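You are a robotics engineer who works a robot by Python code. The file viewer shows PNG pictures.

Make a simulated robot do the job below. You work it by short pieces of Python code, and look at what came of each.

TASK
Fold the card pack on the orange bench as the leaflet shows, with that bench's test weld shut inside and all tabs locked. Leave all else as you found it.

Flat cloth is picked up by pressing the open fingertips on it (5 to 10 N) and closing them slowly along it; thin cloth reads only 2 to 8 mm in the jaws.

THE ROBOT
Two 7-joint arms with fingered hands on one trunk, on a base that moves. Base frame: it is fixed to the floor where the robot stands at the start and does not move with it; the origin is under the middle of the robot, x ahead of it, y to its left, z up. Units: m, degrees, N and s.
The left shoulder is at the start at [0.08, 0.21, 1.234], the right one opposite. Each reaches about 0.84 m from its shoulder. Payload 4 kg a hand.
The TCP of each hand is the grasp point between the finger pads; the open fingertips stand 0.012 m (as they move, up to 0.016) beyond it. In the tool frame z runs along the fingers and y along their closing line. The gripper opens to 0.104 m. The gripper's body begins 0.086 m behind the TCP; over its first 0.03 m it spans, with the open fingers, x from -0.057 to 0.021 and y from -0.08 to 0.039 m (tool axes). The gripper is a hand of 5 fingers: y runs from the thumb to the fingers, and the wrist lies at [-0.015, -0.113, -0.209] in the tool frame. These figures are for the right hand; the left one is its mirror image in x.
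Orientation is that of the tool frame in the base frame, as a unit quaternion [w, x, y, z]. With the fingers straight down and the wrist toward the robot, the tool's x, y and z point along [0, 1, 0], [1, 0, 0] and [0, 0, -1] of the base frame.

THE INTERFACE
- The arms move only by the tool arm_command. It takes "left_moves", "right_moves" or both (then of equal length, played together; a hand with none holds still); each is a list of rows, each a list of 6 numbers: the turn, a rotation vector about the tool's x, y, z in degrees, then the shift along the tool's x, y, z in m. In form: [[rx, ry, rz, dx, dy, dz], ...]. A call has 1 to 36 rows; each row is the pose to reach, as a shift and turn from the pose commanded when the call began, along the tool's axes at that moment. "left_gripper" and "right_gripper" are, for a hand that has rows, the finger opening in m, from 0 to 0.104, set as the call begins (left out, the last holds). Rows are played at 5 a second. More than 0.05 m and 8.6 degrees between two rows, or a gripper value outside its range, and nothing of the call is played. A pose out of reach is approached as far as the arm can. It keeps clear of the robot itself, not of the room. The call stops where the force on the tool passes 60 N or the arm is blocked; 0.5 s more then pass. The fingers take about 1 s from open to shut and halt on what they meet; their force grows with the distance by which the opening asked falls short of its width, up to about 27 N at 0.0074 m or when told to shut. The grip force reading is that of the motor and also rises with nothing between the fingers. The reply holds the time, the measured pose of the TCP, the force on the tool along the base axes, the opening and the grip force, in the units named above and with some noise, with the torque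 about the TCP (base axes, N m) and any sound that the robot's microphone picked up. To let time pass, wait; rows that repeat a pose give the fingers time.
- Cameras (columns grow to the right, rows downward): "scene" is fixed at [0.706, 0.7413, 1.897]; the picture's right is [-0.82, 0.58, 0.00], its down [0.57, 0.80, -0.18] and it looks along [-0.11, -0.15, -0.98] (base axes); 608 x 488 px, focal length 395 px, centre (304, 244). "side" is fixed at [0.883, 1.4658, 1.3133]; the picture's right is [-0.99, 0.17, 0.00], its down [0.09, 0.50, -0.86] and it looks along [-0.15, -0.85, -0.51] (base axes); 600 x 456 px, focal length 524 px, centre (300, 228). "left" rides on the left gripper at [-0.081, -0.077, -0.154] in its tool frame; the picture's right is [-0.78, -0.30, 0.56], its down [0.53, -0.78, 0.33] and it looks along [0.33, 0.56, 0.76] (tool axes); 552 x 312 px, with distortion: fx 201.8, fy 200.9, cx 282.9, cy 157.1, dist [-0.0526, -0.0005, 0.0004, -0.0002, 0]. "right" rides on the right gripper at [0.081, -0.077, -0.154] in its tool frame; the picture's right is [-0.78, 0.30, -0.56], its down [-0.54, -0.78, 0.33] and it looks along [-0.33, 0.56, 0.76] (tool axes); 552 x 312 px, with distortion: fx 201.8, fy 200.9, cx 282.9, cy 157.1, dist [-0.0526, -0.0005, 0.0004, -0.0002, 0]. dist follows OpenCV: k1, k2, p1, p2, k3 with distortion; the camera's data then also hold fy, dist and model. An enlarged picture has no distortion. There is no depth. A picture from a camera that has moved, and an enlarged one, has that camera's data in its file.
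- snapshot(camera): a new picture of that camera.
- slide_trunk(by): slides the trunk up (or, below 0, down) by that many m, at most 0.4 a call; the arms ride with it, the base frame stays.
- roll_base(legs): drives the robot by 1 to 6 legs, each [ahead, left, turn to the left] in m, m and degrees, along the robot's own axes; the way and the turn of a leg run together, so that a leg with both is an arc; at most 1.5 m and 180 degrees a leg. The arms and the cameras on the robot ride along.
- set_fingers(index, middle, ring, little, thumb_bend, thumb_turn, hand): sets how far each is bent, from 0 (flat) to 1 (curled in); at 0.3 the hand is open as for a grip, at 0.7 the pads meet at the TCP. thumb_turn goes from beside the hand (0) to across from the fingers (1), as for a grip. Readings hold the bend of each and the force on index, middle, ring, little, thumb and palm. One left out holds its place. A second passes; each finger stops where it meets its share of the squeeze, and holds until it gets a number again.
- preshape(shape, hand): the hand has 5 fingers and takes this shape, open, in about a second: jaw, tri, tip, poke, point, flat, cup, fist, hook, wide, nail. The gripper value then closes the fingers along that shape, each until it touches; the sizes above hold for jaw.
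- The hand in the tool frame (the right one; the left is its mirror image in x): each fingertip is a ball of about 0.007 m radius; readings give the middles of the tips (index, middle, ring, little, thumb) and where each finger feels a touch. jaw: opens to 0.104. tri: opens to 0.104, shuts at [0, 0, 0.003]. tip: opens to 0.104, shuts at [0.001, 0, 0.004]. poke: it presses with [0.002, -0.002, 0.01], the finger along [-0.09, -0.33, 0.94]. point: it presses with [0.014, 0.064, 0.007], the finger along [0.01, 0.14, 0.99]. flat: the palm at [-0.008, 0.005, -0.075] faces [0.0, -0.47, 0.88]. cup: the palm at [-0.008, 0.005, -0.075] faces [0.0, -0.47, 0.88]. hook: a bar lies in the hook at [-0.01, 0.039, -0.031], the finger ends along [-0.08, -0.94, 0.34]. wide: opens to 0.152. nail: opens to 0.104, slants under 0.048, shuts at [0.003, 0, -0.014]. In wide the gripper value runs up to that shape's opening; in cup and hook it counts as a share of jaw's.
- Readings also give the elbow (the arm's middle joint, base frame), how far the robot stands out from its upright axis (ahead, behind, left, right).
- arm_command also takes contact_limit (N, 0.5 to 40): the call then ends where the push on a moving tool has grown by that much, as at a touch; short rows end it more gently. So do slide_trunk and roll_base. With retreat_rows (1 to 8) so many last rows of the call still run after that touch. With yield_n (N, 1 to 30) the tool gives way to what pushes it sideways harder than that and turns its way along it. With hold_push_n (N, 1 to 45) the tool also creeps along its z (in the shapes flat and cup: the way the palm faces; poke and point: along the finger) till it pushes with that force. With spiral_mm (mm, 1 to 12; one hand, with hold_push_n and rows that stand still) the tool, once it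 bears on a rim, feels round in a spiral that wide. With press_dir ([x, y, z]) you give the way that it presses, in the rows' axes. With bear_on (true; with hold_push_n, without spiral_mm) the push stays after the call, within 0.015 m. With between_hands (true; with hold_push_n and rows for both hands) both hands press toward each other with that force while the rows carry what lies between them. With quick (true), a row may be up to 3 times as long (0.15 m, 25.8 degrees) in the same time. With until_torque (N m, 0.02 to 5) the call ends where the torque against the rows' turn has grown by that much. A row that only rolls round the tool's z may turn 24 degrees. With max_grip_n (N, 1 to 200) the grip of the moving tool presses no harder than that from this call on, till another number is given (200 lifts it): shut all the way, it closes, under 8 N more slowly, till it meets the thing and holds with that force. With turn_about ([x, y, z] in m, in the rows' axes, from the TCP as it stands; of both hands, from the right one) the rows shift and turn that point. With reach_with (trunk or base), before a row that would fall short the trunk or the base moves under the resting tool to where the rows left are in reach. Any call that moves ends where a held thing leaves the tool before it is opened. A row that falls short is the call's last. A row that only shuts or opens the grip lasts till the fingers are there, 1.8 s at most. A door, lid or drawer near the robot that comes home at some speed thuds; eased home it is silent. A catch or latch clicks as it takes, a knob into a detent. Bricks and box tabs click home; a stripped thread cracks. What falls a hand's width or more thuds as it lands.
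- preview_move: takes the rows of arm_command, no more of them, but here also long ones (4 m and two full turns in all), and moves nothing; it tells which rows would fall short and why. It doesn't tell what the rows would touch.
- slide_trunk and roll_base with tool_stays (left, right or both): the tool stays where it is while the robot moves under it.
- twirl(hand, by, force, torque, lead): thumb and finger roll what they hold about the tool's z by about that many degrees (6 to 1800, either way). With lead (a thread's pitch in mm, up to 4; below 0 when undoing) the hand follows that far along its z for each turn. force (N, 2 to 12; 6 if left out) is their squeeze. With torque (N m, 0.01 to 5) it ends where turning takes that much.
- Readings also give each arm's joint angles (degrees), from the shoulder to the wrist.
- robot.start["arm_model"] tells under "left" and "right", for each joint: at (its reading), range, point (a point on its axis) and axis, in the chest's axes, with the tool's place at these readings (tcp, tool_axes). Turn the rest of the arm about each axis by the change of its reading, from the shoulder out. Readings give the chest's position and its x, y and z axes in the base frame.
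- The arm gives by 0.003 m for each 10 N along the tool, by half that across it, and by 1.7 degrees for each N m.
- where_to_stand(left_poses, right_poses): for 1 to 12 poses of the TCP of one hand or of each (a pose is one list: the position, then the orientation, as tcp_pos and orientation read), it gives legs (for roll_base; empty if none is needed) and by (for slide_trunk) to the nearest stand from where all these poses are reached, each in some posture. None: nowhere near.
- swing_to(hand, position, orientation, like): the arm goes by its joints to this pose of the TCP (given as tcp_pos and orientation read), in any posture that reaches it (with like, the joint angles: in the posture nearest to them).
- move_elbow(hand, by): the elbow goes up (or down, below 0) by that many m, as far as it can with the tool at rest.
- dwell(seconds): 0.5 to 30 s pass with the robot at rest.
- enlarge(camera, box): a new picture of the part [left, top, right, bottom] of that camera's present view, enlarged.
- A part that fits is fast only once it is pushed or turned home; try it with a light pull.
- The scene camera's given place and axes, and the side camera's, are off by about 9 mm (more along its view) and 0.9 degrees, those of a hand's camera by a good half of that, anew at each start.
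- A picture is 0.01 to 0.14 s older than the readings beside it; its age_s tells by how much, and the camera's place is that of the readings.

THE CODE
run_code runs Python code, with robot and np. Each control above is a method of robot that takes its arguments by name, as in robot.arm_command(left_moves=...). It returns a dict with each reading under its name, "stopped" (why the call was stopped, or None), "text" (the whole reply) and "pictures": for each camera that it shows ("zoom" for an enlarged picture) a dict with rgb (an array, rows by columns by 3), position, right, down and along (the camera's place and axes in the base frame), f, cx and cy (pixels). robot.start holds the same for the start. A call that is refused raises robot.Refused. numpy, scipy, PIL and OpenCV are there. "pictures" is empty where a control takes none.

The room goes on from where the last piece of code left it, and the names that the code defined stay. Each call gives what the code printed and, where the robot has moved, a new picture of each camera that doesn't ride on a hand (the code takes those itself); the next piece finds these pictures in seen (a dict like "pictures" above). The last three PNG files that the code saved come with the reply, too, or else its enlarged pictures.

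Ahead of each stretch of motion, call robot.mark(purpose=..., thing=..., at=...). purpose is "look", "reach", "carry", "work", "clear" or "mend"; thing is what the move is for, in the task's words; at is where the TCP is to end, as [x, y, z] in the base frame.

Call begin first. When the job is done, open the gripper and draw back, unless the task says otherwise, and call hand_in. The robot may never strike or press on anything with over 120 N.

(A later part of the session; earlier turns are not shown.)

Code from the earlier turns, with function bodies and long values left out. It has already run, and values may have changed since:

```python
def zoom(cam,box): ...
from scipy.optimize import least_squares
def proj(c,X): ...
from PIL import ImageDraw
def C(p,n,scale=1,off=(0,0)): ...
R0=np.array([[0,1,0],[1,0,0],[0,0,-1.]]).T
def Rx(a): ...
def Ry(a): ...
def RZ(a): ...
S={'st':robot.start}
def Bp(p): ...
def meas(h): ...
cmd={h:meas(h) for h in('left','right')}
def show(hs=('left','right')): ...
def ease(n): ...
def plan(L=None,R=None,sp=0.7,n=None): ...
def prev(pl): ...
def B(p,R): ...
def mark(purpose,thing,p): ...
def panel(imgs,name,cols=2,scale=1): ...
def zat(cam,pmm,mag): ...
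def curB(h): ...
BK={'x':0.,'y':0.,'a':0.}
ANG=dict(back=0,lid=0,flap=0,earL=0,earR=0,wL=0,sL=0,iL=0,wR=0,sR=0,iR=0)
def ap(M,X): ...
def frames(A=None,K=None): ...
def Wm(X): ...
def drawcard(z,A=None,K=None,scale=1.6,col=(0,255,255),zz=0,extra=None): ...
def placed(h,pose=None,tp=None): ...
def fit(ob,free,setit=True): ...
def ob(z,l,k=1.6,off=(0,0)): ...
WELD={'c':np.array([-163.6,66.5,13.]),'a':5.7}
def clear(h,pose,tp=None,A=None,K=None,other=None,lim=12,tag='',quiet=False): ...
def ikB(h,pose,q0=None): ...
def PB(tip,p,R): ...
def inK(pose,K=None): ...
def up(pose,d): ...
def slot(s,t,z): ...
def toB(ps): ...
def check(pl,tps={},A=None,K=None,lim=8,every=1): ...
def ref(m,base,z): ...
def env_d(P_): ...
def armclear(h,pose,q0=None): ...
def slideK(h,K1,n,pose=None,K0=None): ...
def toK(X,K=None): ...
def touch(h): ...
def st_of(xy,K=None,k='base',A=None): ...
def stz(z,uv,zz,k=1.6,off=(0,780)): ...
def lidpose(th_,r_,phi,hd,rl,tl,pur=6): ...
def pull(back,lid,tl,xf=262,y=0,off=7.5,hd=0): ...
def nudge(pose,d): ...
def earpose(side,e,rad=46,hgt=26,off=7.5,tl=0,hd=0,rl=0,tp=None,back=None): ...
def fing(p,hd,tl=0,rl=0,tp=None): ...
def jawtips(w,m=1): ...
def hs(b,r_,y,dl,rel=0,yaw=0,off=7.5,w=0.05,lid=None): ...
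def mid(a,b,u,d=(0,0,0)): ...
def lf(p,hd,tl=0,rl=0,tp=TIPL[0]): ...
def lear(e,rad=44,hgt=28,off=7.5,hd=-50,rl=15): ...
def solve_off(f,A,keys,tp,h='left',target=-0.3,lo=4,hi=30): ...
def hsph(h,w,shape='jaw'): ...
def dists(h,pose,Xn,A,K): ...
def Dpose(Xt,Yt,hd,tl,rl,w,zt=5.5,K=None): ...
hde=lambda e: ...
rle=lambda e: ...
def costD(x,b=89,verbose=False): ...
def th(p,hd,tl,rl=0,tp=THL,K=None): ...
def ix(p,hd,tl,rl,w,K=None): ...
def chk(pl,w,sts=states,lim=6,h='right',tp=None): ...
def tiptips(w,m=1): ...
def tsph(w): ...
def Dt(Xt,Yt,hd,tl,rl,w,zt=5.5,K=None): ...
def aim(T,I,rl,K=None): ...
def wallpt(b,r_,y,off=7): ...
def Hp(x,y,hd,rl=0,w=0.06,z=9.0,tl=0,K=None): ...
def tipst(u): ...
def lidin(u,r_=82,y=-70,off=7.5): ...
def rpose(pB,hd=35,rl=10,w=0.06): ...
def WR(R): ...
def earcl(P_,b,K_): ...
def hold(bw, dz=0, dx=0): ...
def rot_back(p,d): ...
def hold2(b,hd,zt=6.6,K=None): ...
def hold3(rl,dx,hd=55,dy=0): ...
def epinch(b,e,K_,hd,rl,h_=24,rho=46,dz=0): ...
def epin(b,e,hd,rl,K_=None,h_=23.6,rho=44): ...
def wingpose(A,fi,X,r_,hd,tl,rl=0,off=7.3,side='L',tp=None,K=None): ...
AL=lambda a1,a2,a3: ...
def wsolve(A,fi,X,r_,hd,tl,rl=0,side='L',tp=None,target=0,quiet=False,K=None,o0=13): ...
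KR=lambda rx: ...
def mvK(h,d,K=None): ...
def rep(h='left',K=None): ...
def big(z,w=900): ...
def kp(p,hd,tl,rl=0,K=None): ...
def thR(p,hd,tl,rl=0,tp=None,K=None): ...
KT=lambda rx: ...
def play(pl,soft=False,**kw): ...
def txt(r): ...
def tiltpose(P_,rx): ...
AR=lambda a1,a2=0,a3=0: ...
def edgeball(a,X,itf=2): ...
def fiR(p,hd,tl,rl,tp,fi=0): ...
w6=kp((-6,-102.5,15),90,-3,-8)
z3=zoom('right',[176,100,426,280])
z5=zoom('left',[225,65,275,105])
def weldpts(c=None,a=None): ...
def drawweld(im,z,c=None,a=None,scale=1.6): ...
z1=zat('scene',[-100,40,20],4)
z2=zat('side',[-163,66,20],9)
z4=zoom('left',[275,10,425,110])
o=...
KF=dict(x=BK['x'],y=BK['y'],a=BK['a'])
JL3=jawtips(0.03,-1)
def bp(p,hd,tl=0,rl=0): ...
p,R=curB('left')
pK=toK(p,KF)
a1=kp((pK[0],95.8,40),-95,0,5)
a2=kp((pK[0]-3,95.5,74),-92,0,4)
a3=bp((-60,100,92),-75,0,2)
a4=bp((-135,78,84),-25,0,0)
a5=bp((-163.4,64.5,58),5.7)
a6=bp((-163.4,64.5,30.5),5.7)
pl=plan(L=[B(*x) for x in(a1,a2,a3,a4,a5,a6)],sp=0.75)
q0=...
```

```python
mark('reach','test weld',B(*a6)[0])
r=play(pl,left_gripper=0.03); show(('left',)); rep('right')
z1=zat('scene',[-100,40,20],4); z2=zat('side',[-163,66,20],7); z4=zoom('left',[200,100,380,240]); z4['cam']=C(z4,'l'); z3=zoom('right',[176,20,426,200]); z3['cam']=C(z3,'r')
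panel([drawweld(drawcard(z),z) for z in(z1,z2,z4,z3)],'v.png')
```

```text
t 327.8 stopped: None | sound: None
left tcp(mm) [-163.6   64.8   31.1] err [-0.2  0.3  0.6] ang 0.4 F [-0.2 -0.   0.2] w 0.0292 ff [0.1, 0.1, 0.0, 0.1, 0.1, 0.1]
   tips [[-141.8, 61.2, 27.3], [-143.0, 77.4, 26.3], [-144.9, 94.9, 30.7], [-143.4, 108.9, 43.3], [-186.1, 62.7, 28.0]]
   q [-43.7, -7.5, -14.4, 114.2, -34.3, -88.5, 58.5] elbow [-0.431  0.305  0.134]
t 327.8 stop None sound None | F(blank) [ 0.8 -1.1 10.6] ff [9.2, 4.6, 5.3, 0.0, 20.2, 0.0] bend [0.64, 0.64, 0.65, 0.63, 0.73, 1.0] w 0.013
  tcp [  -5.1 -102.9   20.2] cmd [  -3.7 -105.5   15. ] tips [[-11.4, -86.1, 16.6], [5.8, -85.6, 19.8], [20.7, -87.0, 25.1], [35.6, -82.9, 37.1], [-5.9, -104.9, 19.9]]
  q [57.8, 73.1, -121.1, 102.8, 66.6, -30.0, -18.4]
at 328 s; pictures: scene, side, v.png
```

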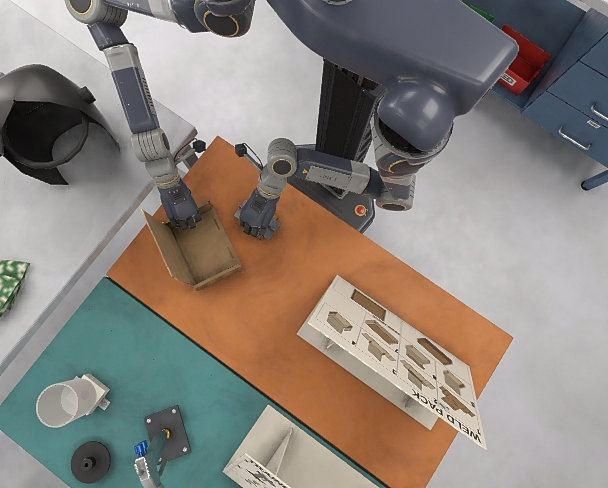

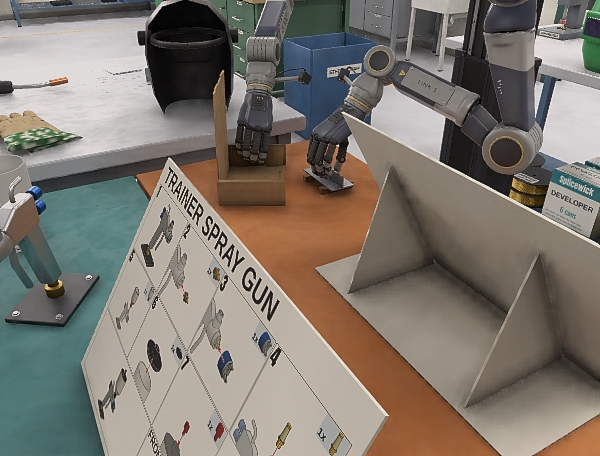

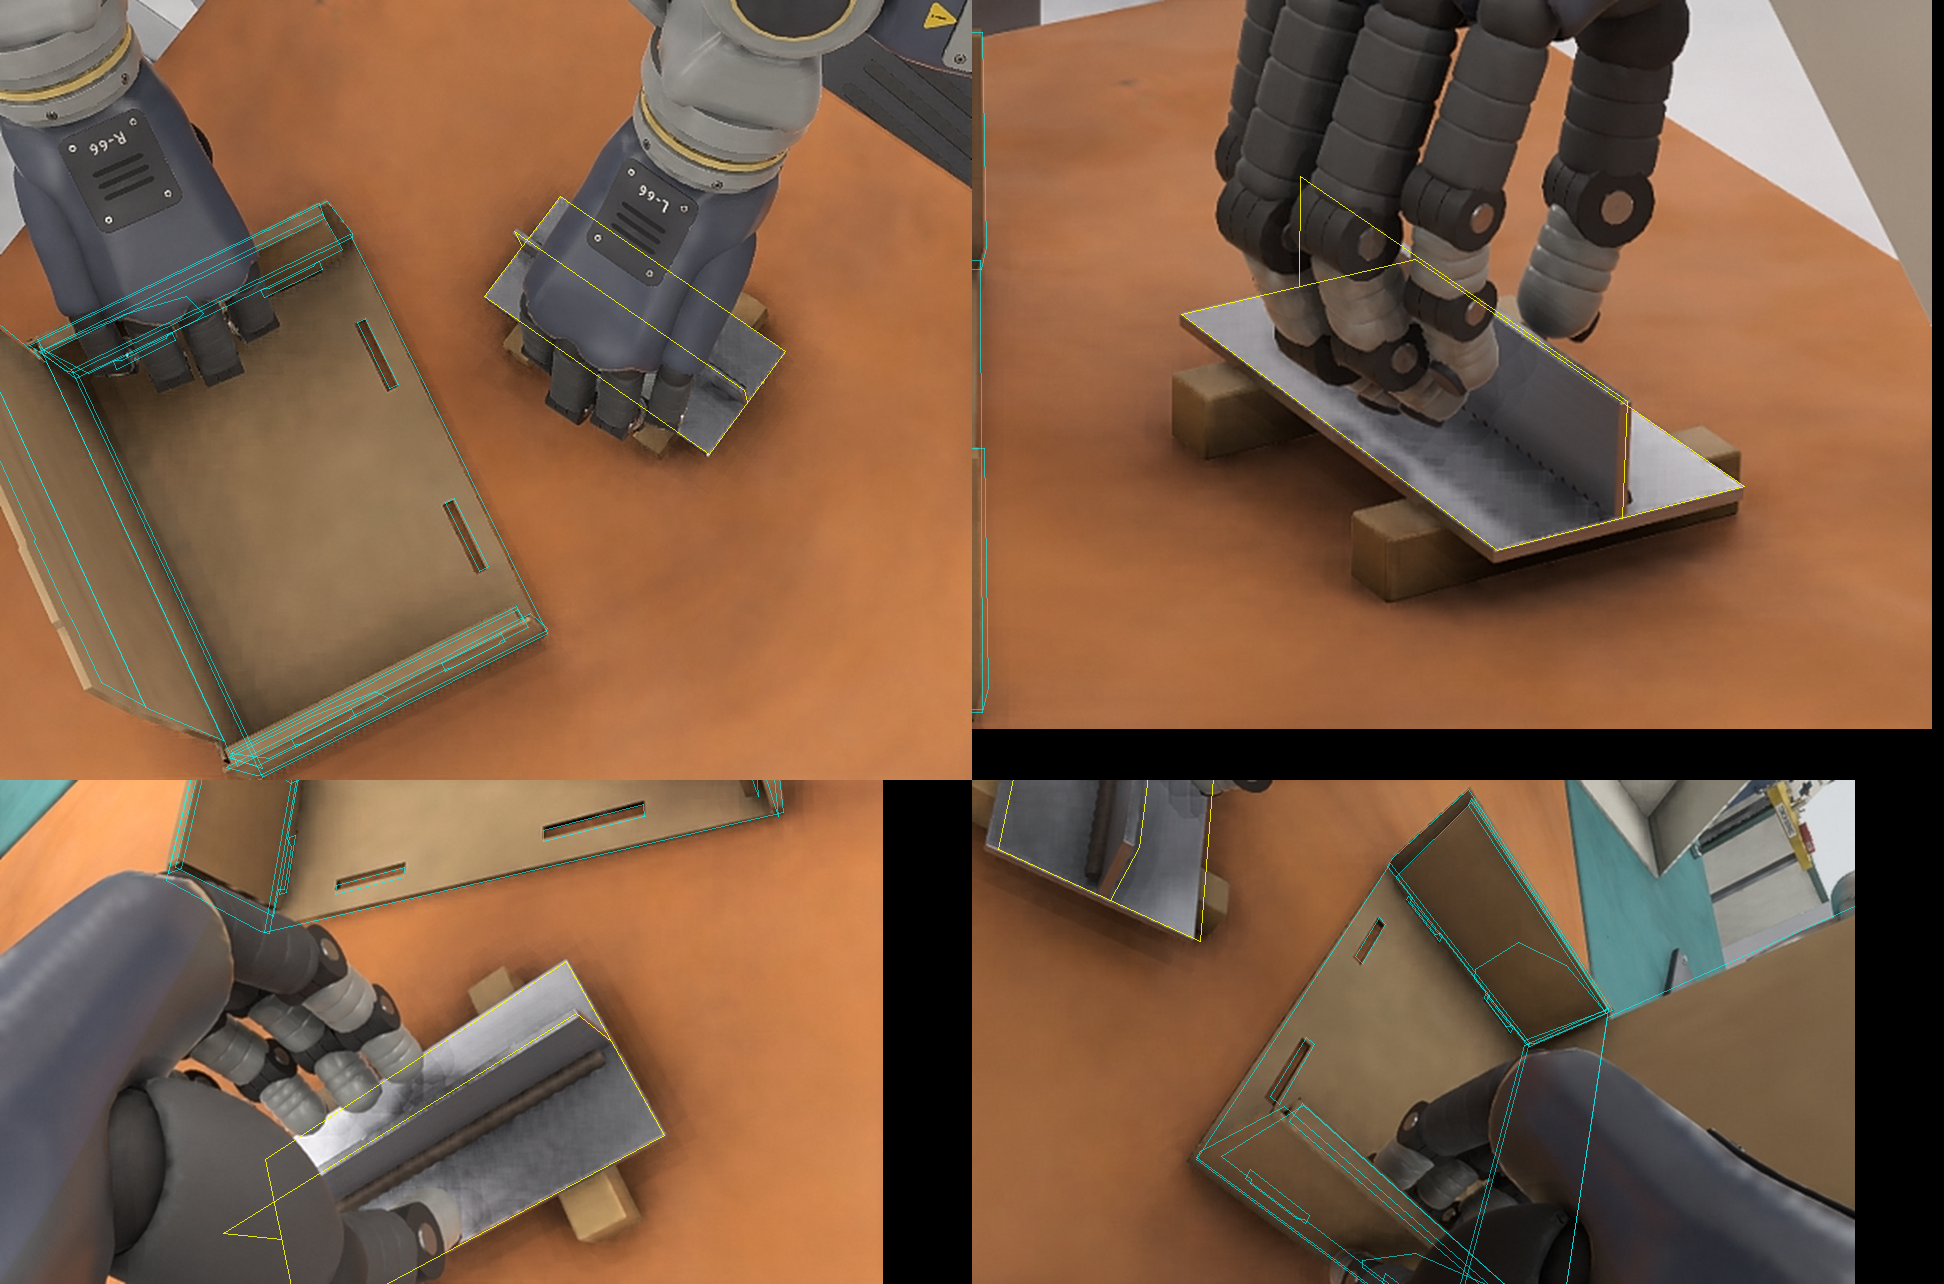

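```python
mark('reach','test weld',cmd['left'][0])
a7=bp((-163.4,64.5,29.8),5.7)
r=play({'left':[B(*a7)]*6},left_gripper=0.0,max_grip_n=25); show(('left',)); touch('left')
ff=r['left_finger forces']; zg=Bp(meas('left')[0])[2]*1000
if ff[4]>8:
    a8=bp((-162,64,46),5); mark('carry','test weld',B(*a8)[0])
    r=play(plan(L=[B(*a8)],n=4)); show(('left',))
z2=zat('side',[-163,66,25],7); z4=zoom('left',[200,100,380,240])
panel([big(z2),big(z4)],'v.png')
```

```text
t 330.1 stopped: None | sound: None
left tcp(mm) [-163.6   65.2   30.9] err [-0.2  0.7  1.1] ang 0.3 F [ 0.7  1.7 -0.7] w 0.0 ff [16.1, 4.7, 1.7, 0.1, 22.1, 0.0]
   tips [[-157.3, 59.8, 26.2], [-160.0, 77.0, 27.7], [-165.4, 93.4, 30.3], [-165.1, 108.0, 42.2], [-169.8, 62.0, 29.1]]
   q [-43.7, -7.6, -14.4, 114.3, -34.4, -88.3, 58.5] elbow [-0.43   0.309  0.134]
   left_mean force: [-0.07, 0.14, -0.03]
   left_torque: [-0.01, -0.03, 0.03]
   left_fingertips: [[-0.006, 0.0058, 0.0047], [0.0114, 0.0047, 0.0031], [0.0282, 0.0009, 0.0005], [0.0427, 0.0025, -0.0114], [-0.0026, -0.0065, 0.0018]]
   left_touch: [[-0.0067, 0.0029, 0.0039], [0.0102, -0.0015, 0.0027], [0.0274, -0.0039, 0.0002], -, [-0.0015, -0.003, 0.002]]
t 331.4 stopped: None | sound: None
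left tcp(mm) [-162.5   65.6   48.5] err [-0.5  1.6  2.5] ang 0.1 F [ 0.4 -0.1 -1.2] w 0.0 ff [15.0, 4.9, 2.1, 0.0, 21.9, 0.0]
   tips [[-156.2, 60.1, 43.7], [-158.8, 76.4, 45.6], [-164.0, 93.7, 48.0], [-163.7, 108.3, 59.9], [-168.8, 64.9, 46.5]]
   q [-43.6, -6.0, -14.5, 116.4, -33.8, -91.2, 56.2] elbow [-0.427  0.303  0.134]
at 331 s; pictures: scene, side, v.png
```

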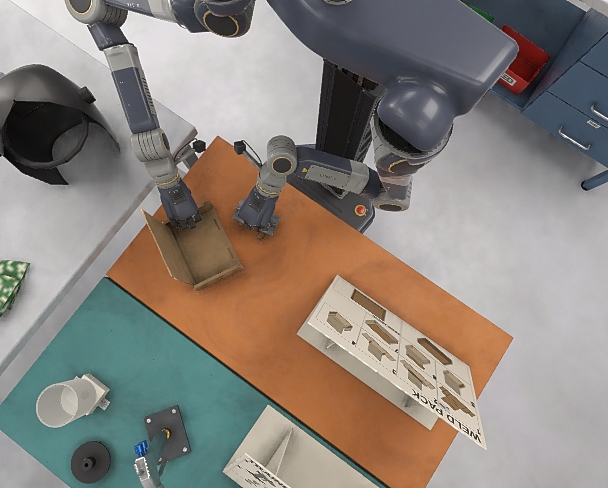

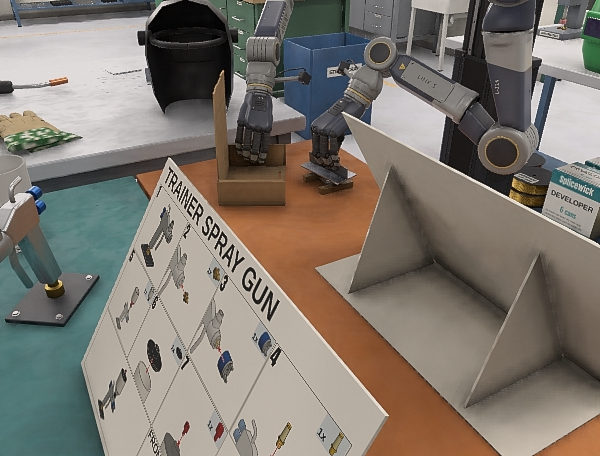

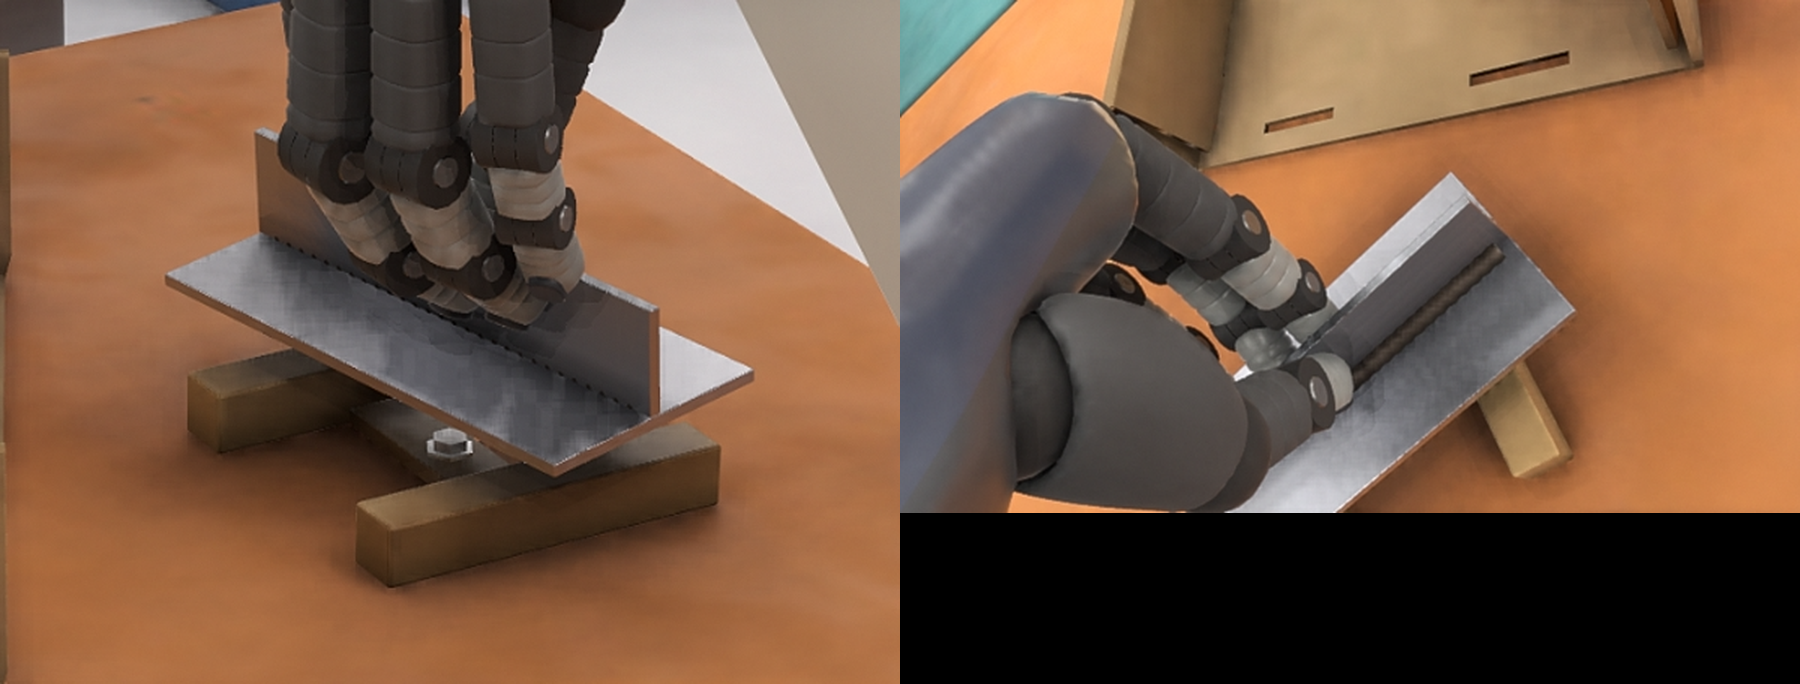

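```python
z4['cam']=C(z4,'l')
obs=[(z2['cam'],np.array(uv)/1.5,P_) for uv,P_ in (((165,277),(27.5,-60,0)),((553,468),(27.5,60,0)),((753,370),(-27.5,60,0)),((261,129),(0,-60,24)),((654,307),(0,60,24)))]+[(z4['cam'],np.array(uv)/(900/552),P_) for uv,P_ in (((551,173),(27.5,-60,0)),((675,311),(-27.5,-60,0)))]
def f_(x):
    R_=RZ(x[3])@Ry(x[4])@Rx(x[5]); return np.concatenate([proj(c,Wm(R_@np.array(P_,float)+x[:3]))-uv for c,uv,P_ in obs])
s_=least_squares(f_,[-163,66,30,10,0,0]); print(s_.x.round(1),s_.fun.round(1))
Rw=RZ(s_.x[3])@Ry(s_.x[4])@Rx(s_.x[5]); cw=s_.x[:3]
pm,Rm=toB(meas('left')); GR=(Rw.T@(pm-cw),Rw.T@Rm); print(GR[0])
def holdw(c,yaw=0,K=None):
    c,R_=inK((np.array(c,float),RZ(yaw)),K or KF); return (c+R_@GR[0],R_@GR[1])
print(toK(cw,KF))
c1=holdw((-100,10,30),20); c2=holdw((-40,11,24),3); c3=holdw((2,11,14),0); c4=holdw((4,11,1.0),0)
pl=plan(L=[B(*x) for x in(c1,c2,c3,c4)],sp=0.5); print(len(pl['left']))
check(pl,{},lim=25); prev(pl)
oth=placed('right')[0]; mn=99;mw=99
for P_ in pl['left']:
    p_,R_=toB(P_); Rw_=R_@GR[1].T; cw_=p_-Rw_@GR[0]; q=(oth[:,:3]-cw_)@Rw_
    d=np.minimum(np.linalg.norm(np.maximum(0,np.c_[abs(q[:,0])-28,abs(q[:,1])-60,q[:,2]]),axis=1),np.linalg.norm(np.maximum(0,np.c_[abs(q[:,0])-2,abs(q[:,1])-60,q[:,2]-24]),axis=1))-oth[:,3]
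    cs=toK(np.array([[x,y,-3] for x in(-27.5,27.5) for y in(-60,60)])@Rw_.T+cw_,KF); print(round(d.min()),cs.min(0).round(),cs.max(0).round())
```

```text
[-164.5   63.9   28.5   16.4    4.3    0.2] [ 0.6 -1.4  0.8 -1.9 -0.2  0.1 -1.7  0.8 -0.5  1.9  0.9  1.3 -0.9  0.2]
[ 0.8773  1.1    20.0874]
[-158.905    -4.8424   28.49  ]
13
rows 13 [('l weld:thtip', (0.3, 0)), ('l weld:f0tip', (3.4, 0)), ('l weld:f2tip', (3.7, 0)), ('l weld:f1tip', (3.9, 0)), ('l base:f0tip', (9.7, 12)), ('l base:thtip', (11.3, 12)), ('l base:f1tip', (11.7, 12)), ('l bench:f0tip', (13.2, 12)), ('l base:f2tip', (14.0, 12)), ('l bench:thtip', (14.8, 12)), ('l bench:f1tip', (15.2, 12)), ('l weld:f3tip', (15.4, 0)), ('l bench:f2tip', (17.5, 12)), ('l weld:thumb', (18.3, 1)), ('l weld:f0', (18.5, 0)), ('l lid:f1', (18.9, 12)), ('l back:f1', (19.2, 12)), ('l weld:f2', (19.4, 0)), ('l weld:f1', (19.8, 0)), ('l lid:palm', (19.8, 12)), ('l base:f1', (21.7, 12)), ('l lid:f2', (21.9, 12)), ('l back:f2', (22.9, 12)), ('l base:f0', (23.8, 12))]
every row is in reach
left fingertips at the last pose, as now bent (base frame): [[0.816, 0.438, 0.822], [0.819, 0.454, 0.823], [0.822, 0.472, 0.826], [0.827, 0.486, 0.838], [0.806, 0.447, 0.823]]
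77 [-212.  -69.   22.] [-96.  60.  26.]
71 [-203.  -66.   23.] [-90.  64.  26.]
62 [-188.  -63.   25.] [-80.  68.  27.]
53 [-172.  -60.   26.] [-70.  72.  28.]
44 [-156.  -57.   27.] [-59.  75.  27.]
36 [-139.  -55.   27.] [-49.  76.  27.]
29 [-122.  -53.   26.] [-40.  76.  26.]
24 [-104.  -53.   25.] [-30.  75.  25.]
19 [-85. -51.  23.] [-18.  73.  23.]
9 [-62. -50.  20.] [-2. 72. 20.]
5 [-33. -49.  15.] [24. 71. 15.]
9 [-24. -49.   7.] [31. 71.  7.]
13 [-23. -49.  -2.] [32. 71. -2.]
at 331 s; pictures: scene, side
```

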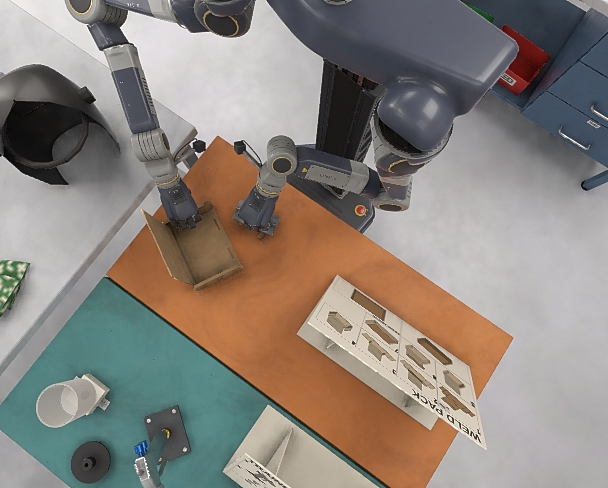

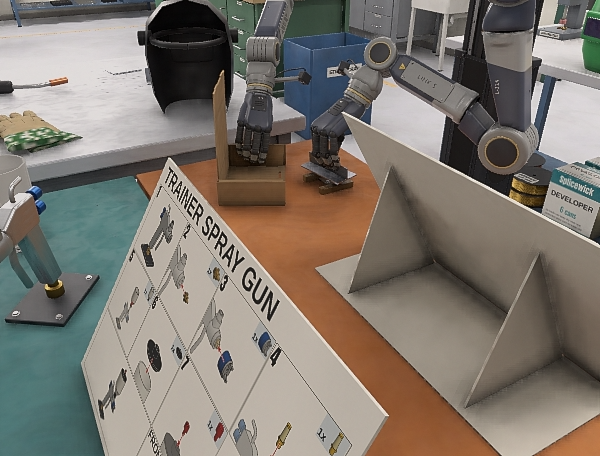

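```python
c1=holdw((-100,12,27),18); c2=holdw((-40,15,17),3); c3=holdw((1,15,10),0); c4=holdw((3,14,1.0),0)
pl=plan(L=[B(*x) for x in(c1,c2,c3,c4)],n=16)
mark('carry','test weld',B(*c4)[0])
r=play(pl); rep(); rep('right')
z1=zat('scene',[-10,10,20],5); z3=zoom('right',[176,40,426,220]); z4=zoom('left',[200,100,380,240]); z2=zat('side',[-10,10,20],6)
panel([big(z1),big(z2),big(z3),big(z4)],'v.png')
```

```text
t 335.1 stop None sound None | F(blank) [-0.4  0.8 -2.6] ff [15.1, 4.6, 3.2, 0.0, 23.0, 0.1] bend [0.7, 0.71, 0.71, 0.72, 0.7, 1.0] w 0.0
  tcp [ 3.1 14.6 22.3] cmd [ 3.9 15.1 21.1] tips [[7.9, 7.6, 17.9], [9.9, 24.0, 19.7], [9.7, 42.1, 22.0], [13.4, 56.0, 34.1], [-3.6, 14.3, 19.8]]
  q [-30.2, 11.4, 1.2, 92.8, 2.7, -63.2, -5.0]
t 335.1 stop None sound None | F(blank) [ 1.1 -1.3 10.9] ff [9.3, 4.6, 5.6, 0.0, 20.1, 0.0] bend [0.64, 0.64, 0.65, 0.63, 0.73, 1.0] w 0.013
  tcp [  -5.1 -102.7   20.2] cmd [  -3.7 -105.5   15. ] tips [[-11.4, -85.9, 16.6], [5.8, -85.4, 19.8], [20.6, -86.8, 25.1], [35.5, -82.7, 37.1], [-5.9, -104.7, 19.9]]
  q [57.9, 73.1, -121.1, 102.9, 66.4, -30.1, -18.3]
at 335 s; pictures: scene, side, v.png
```

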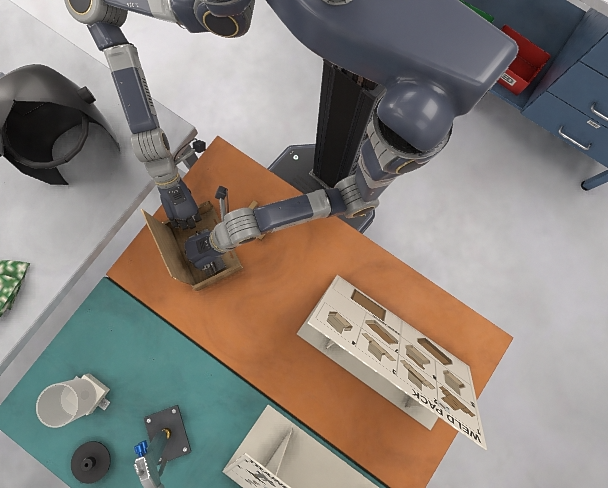

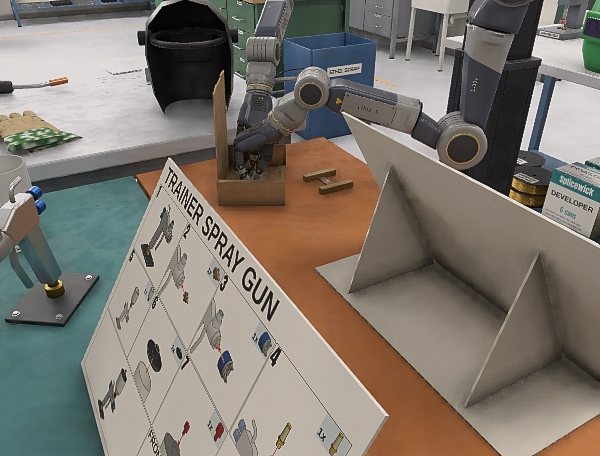

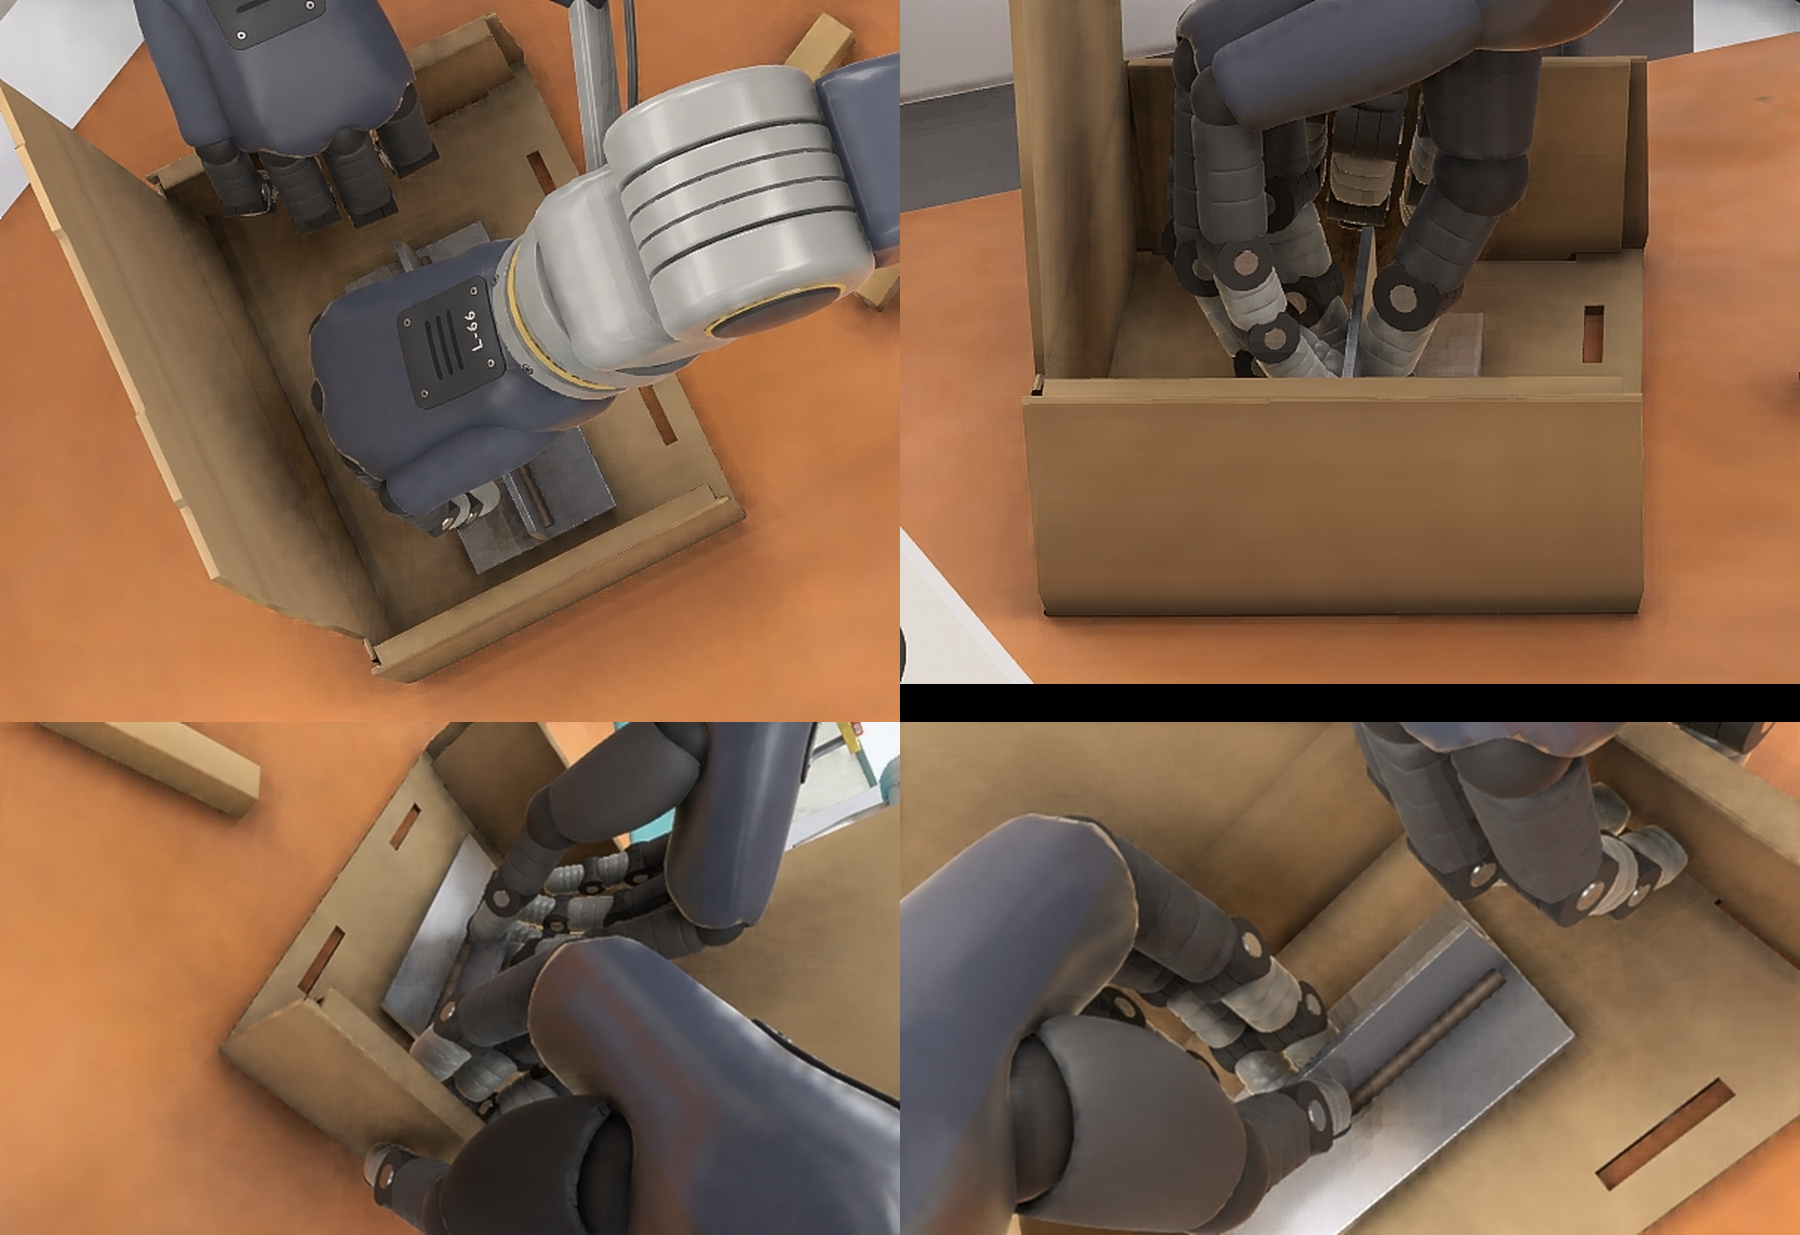

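```python
z1['cam']=z1['cam']; k_=900/608
o=ob(z1,[((657,411),'base',(-54.4,45)),((745,517),'wL',(-66.5,99,-2.7)),((211,577),'flap',(291,84.2,-2.7))],k=k_)
o+=ob(z2,[((1593,334),'base',(-54.4,-45)),((1640,612),'wL',(-66.5,99,-2.7)),((1045,612),'wL',(66.5,99,-2.7)),((1024,401),'wL',(67.7,152,-2.7))],k=1.5,off=(900,0))
fit(o,['x','y','a','back']); KF=dict(x=BK['x'],y=BK['y'],a=BK['a'])
WELD0=dict(WELD); WELD.update(c=ap(frames(None,KF)['base'],(3,14,3)),a=KF['a'])
JO=np.array([[0.006,0.059,0.003],[-0.011,0.059,0.004],[-0.028,0.06,0],[-0.043,0.057,-0.019],[0,-0.06,0.002]])*[-1,1,1]
I0=dict(x=0,y=0,a=0)
AF=lambda lam,phi:dict(lid=lam,flap=phi)
def fiL(p,hd,tl,rl,tp,fi=0): return inK(PB(tp[fi]*1000,p,RZ(hd)@Ry(-tl)@Rx(rl)@R0),KF)
def flap_ball(lam,phi,tl,itf=0,Y=-15,s=8):
    M=frames(AF(lam,phi),I0)['flap']; e=np.radians(90-21-tl); tot=ANG['back']-90+lam+phi
    f=np.array([np.cos(e),0,-np.sin(e)]); n=np.array([np.sin(e),0,np.cos(e)])
    if tot<=90-np.degrees(e): return ap(M,(291-itf,Y,-2.7 if tot>10 else -2.0))+s*f+7.3*n
    r_=51.5-itf-s-np.radians(tot-90+np.degrees(e))*7
    return ap(M,(239.5+r_,Y,-2.7-7.3))
print(ap(frames(None,I0)['flap'],(291,0,-2.7)))
FS=[(0,0,-6),(1,0,1.5),(6,2,3),(11,6,3),(10,18,3),(6,35,3),(2,55,3),(0,75,2),(0,95,2),(0,110,2),(0,120,2)]
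FP=[]; q0=S['st']['left_joint angles']
for lam,phi,itf in FS:
    tl=54; b=flap_ball(lam,phi,tl,itf); P_=fiL(b,0,tl,0,JO); FP.append(P_); q=armclear('left',P_,q0); q0=q[0]
    print((lam,phi),b.round(),q[0],q[1],q[2],q[3],q[4],clear('left',P_,JO,A=AF(lam,phi),other=placed('right')[0],lim=14,quiet=True))
```

```text
{'x': np.float64(-14.3), 'y': np.float64(8.9), 'a': np.float64(-22.6), 'back': np.float64(90.6)} res [-2.9 -5.8  0.9  2.7  0.2  0.5  2.4 -1.6 -1.6  0.   1.2  2.9 -1.5  2.1]
[ 62.5806   0.     223.1194]
(0, 0) [ 74. -15. 234.] [-35.  -1.  -6. 105. -56. -22.  54.] 0.0 [-413.  277.  129.] [-195.   91.  219.] {} {'flap:f3tip': 13.5, 'flap:f1tip': 7.2, 'flap:f0tip': 5.9, 'flap:f2tip': 8.3, 'flap:f0': 8.4}
(1, 0) [ 71. -15. 227.] [-35.  -2.  -6. 104. -60. -21.  58.] 0.0 [-417.  280.  129.] [-198.   92.  212.] {} {'flap:f3tip': 6.7, 'flap:f2': 7.0, 'flap:f1': 6.6, 'flap:f1tip': 2.1, 'flap:f0tip': -1.6, 'flap:f2tip': 2.3, 'flap:f0': 1.6}
(6, 2) [ 55. -15. 224.] [-35.  -6.  -7. 107. -64. -21.  61.] 0.0 [-431.  290.  132.] [-213.   98.  209.] {} {'flap:f3tip': 5.3, 'flap:f2': 5.8, 'flap:f1': 5.2, 'flap:f1tip': 0.9, 'flap:f0tip': -3.0, 'flap:f2tip': 1.2, 'flap:f0': 0.4}
(11, 6) [ 38. -15. 221.] [-35.  -9.  -8. 109. -68. -21.  65.] 0.0 [-446.  301.  135.] [-229.  105.  206.] {} {'flap:f3tip': 5.2, 'flap:f2': 6.0, 'flap:f1': 5.3, 'flap:f1tip': 1.7, 'flap:f0tip': -2.5, 'flap:f2tip': 1.5, 'flap:f0': 0.4}
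(10, 18) [ 31. -15. 218.] [-35. -11.  -8. 109. -71. -21.  68.] 0.0 [-452.  305.  137.] [-235.  107.  203.] {} {'flap:f3tip': 5.6, 'flap:f2': 6.2, 'flap:f1': 5.5, 'flap:f1tip': 2.2, 'flap:f0tip': -2.0, 'flap:f2tip': 1.8, 'flap:f0': 0.8}
(6, 35) [ 31. -15. 213.] [-35. -11.  -8. 109. -73. -21.  70.] 0.0 [-453.  306.  138.] [-236.  108.  198.] {} {'flap:f3tip': 5.8, 'flap:f2': 6.3, 'flap:f1': 5.8, 'flap:f1tip': 2.9, 'flap:f0tip': -1.4, 'flap:f2tip': 2.3, 'flap:f0': 1.0}
(2, 55) [ 30. -15. 204.] [-35. -11.  -8. 107. -78. -20.  76.] 0.0 [-455.  308.  138.] [-237.  108.  189.] {} {'flap:f3tip': 6.6, 'flap:f2': 6.7, 'flap:f1': 6.5, 'flap:f1tip': 2.3, 'flap:f0tip': -0.6, 'flap:f2tip': 3.0, 'flap:f0': 1.2}
(0, 75) [ 27. -15. 190.] [-35. -12.  -8. 105. -86. -20.  84.] 0.0 [-459.  311.  140.] [-239.  109.  176.] {} {'flap:f3tip': 8.7, 'flap:f2': 8.0, 'flap:f1': 7.7, 'flap:f1tip': -0.1, 'flap:f0tip': 0.1, 'flap:f2tip': 2.3, 'flap:f0': 2.5}
(0, 95) [ 25. -15. 176.] [-36. -13.  -7. 103. -94. -20.  92.] 0.0 [-461.  314.  141.] [-241.  110.  162.] {} {'flap:f3tip': 13.5, 'flap:f2': 11.7, 'flap:f1': 11.5, 'flap:f1tip': -0.4, 'flap:f0tip': 0.3, 'flap:f2tip': 3.0, 'flap:f0': 6.0}
(0, 110) [ 27. -15. 167.] [-37. -13.  -6. 101. -98. -21.  97.] 0.0 [-459.  313.  140.] [-239.  109.  152.] {} {'flap:f1': 13.7, 'flap:f1tip': -0.5, 'flap:f0tip': 0.3, 'flap:f2tip': 3.4, 'flap:f0': 9.5}
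(0, 120) [ 29. -15. 161.] [ -38.  -12.   -5.  100. -101.  -21.  100.] 0.0 [-457.  313.  139.] [-237.  108.  146.] {} {'flap:f1tip': -0.6, 'flap:f0tip': 0.3, 'flap:f2tip': 3.5, 'flap:f0': 11.8}
at 335 s; pictures: none, as the robot has not moved
```

```python
p,R=curB('left'); pK=toK(p,KF)
d0=(p+[0,0,-2.5],R); u1=(p+[0,0,22],R); u2=kp((-22,8,78),-8,10,0)
pre=fiL((70,-15,241),0,54,0,JO)
m1_=fiL((22,-5,160),-4,30,0,JO); m2_=fiL((36,-12,236),-1,48,0,JO)
plA=plan(L=[B(*d0)],n=2); sv=cmd['left']; cmd['left']=B(*d0); plB=plan(L=[B(*u1),B(*u2)],n=6); plB['left']=[B(*d0)]+plB['left']
cmd['left']=B(*u2); plC=plan(L=[B(*m1_),B(*m2_),B(*pre)],sp=0.7); cmd['left']=sv
check(plB,{'left':JL3},lim=15); check(plC,{'left':JO},lim=20)
q0=S['st']['left_joint angles']
for P_ in plC['left'][::3]:
    q=armclear('left',toB(P_),q0); q0=q[0]; print(q)
```

```text
rows 7 [('l weld:thtip', (3.3, 0)), ('l weld:f0tip', (6.1, 0)), ('l weld:f1tip', (6.3, 0)), ('l base:thtip', (6.3, 0)), ('l base:f0tip', (9.1, 0)), ('l base:f1tip', (9.3, 0)), ('l lid:f2', (9.3, 2)), ('l lid:f1', (9.6, 2)), ('l bench:thtip', (9.8, 0)), ('l weld:f2tip', (10.1, 0)), ('l back:f1', (10.8, 0)), ('l back:f2', (12.0, 0)), ('l bench:f0tip', (12.6, 0)), ('l bench:f1tip', (12.8, 0)), ('l base:f2tip', (13.1, 0))]
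rows 10 [('l flap:f1tip', (9.2, 8)), ('l flap:f0tip', (9.9, 8)), ('l flap:f2tip', (12.7, 8)), ('l flap:f0', (15.5, 9)), ('l lid:f2tip', (18.6, 0))]
(array([-32.,   5.,   0., 108.,  -1., -64.,   2.]), np.float64(0.0), array([-387.,  257.,  128.]), array([-159.,  116.,  264.]), {})
(array([-33.,  -5.,  -2., 116., -10., -48.,  10.]), np.float64(0.0), array([-429.,  285.,  131.]), array([-207.,  128.,  259.]), {})
(array([-33.,  -7.,  -7., 118., -29., -34.,  26.]), np.float64(0.0), array([-439.,  294.,  133.]), array([-230.,  120.,  260.]), {})
(array([-33.,  -2.,  -8., 107., -54., -23.,  51.]), np.float64(0.0), array([-415.,  278.,  129.]), array([-199.,   92.,  226.]), {})
at 335 s; pictures: none, as the robot has not moved
```

```python
mark('carry','test weld',B(*d0)[0]); r=play(plA,soft=True); rep()
mark('clear','test weld',B(*u2)[0]); r=play(plB,left_gripper=0.028)
mark('reach','lid flap',B(*pre)[0]); r=play(plC,left_gripper=0.104); rep(); rep('right')
z1=zat('scene',[-10,10,60],4); z2=zat('side',[10,0,130],3.2); z3=zoom('right',[176,40,426,220]); z3['cam']=C(z3,'r'); z4=zoom('left',[170,40,420,260]); z4['cam']=C(z4,'l')
X_,_=placed('left')
panel([drawweld(drawcard(z1),z1),drawcard(z2,extra=X_[14:]),drawweld(drawcard(z3),z3),drawcard(z4)],'v.png')
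```

```text
t 335.9 stop None sound None | F(blank) [-0.8 -0.  -0.3] ff [14.8, 4.7, 3.9, 0.0, 24.0, 0.0] bend [0.7, 0.71, 0.72, 0.72, 0.7, 1.0] w 0.0
  tcp [ 1.7 14.3 20.4] cmd [ 2.7 15.  18.6] tips [[6.6, 7.3, 16.0], [8.4, 23.8, 17.9], [7.9, 40.1, 20.0], [11.4, 55.8, 32.3], [-4.9, 13.9, 17.9]]
  q [-30.1, 11.2, 1.2, 92.5, 2.7, -62.6, -5.1]
t 341.4 stop None sound None | F(blank) [-0.1  0.6 -0.1] ff [0.0, 0.0, 0.1, 0.0, 0.1, 0.1] bend [0.31, 0.3, 0.3, 0.31, 0.35, 0.97] w 0.0952
  tcp [ 32.2 -10.3 194.5] cmd [ 32.9  -9.  195. ] tips [[68.8, -15.8, 239.6], [69.8, 2.0, 240.1], [67.1, 16.5, 242.4], [50.8, 33.0, 251.3], [-1.5, -10.0, 146.5]]
  q [-31.1, -1.6, -10.1, 106.9, -53.5, -23.3, 50.7]
t 341.4 stop None sound None | F(blank) [ 0.8 -1.1 11.1] ff [9.4, 4.4, 5.5, 0.0, 20.0, 0.0] bend [0.64, 0.64, 0.65, 0.63, 0.73, 1.0] w 0.0129
  tcp [  -4.9 -102.8   20. ] cmd [  -3.4 -105.6   15. ] tips [[-11.4, -86.0, 16.4], [5.8, -85.3, 19.6], [20.6, -86.6, 24.9], [35.5, -82.3, 36.9], [-5.7, -104.7, 19.7]]
  q [57.8, 73.0, -121.1, 102.8, 66.5, -30.0, -18.4]
at 344 s; pictures: scene, side, v.png
```

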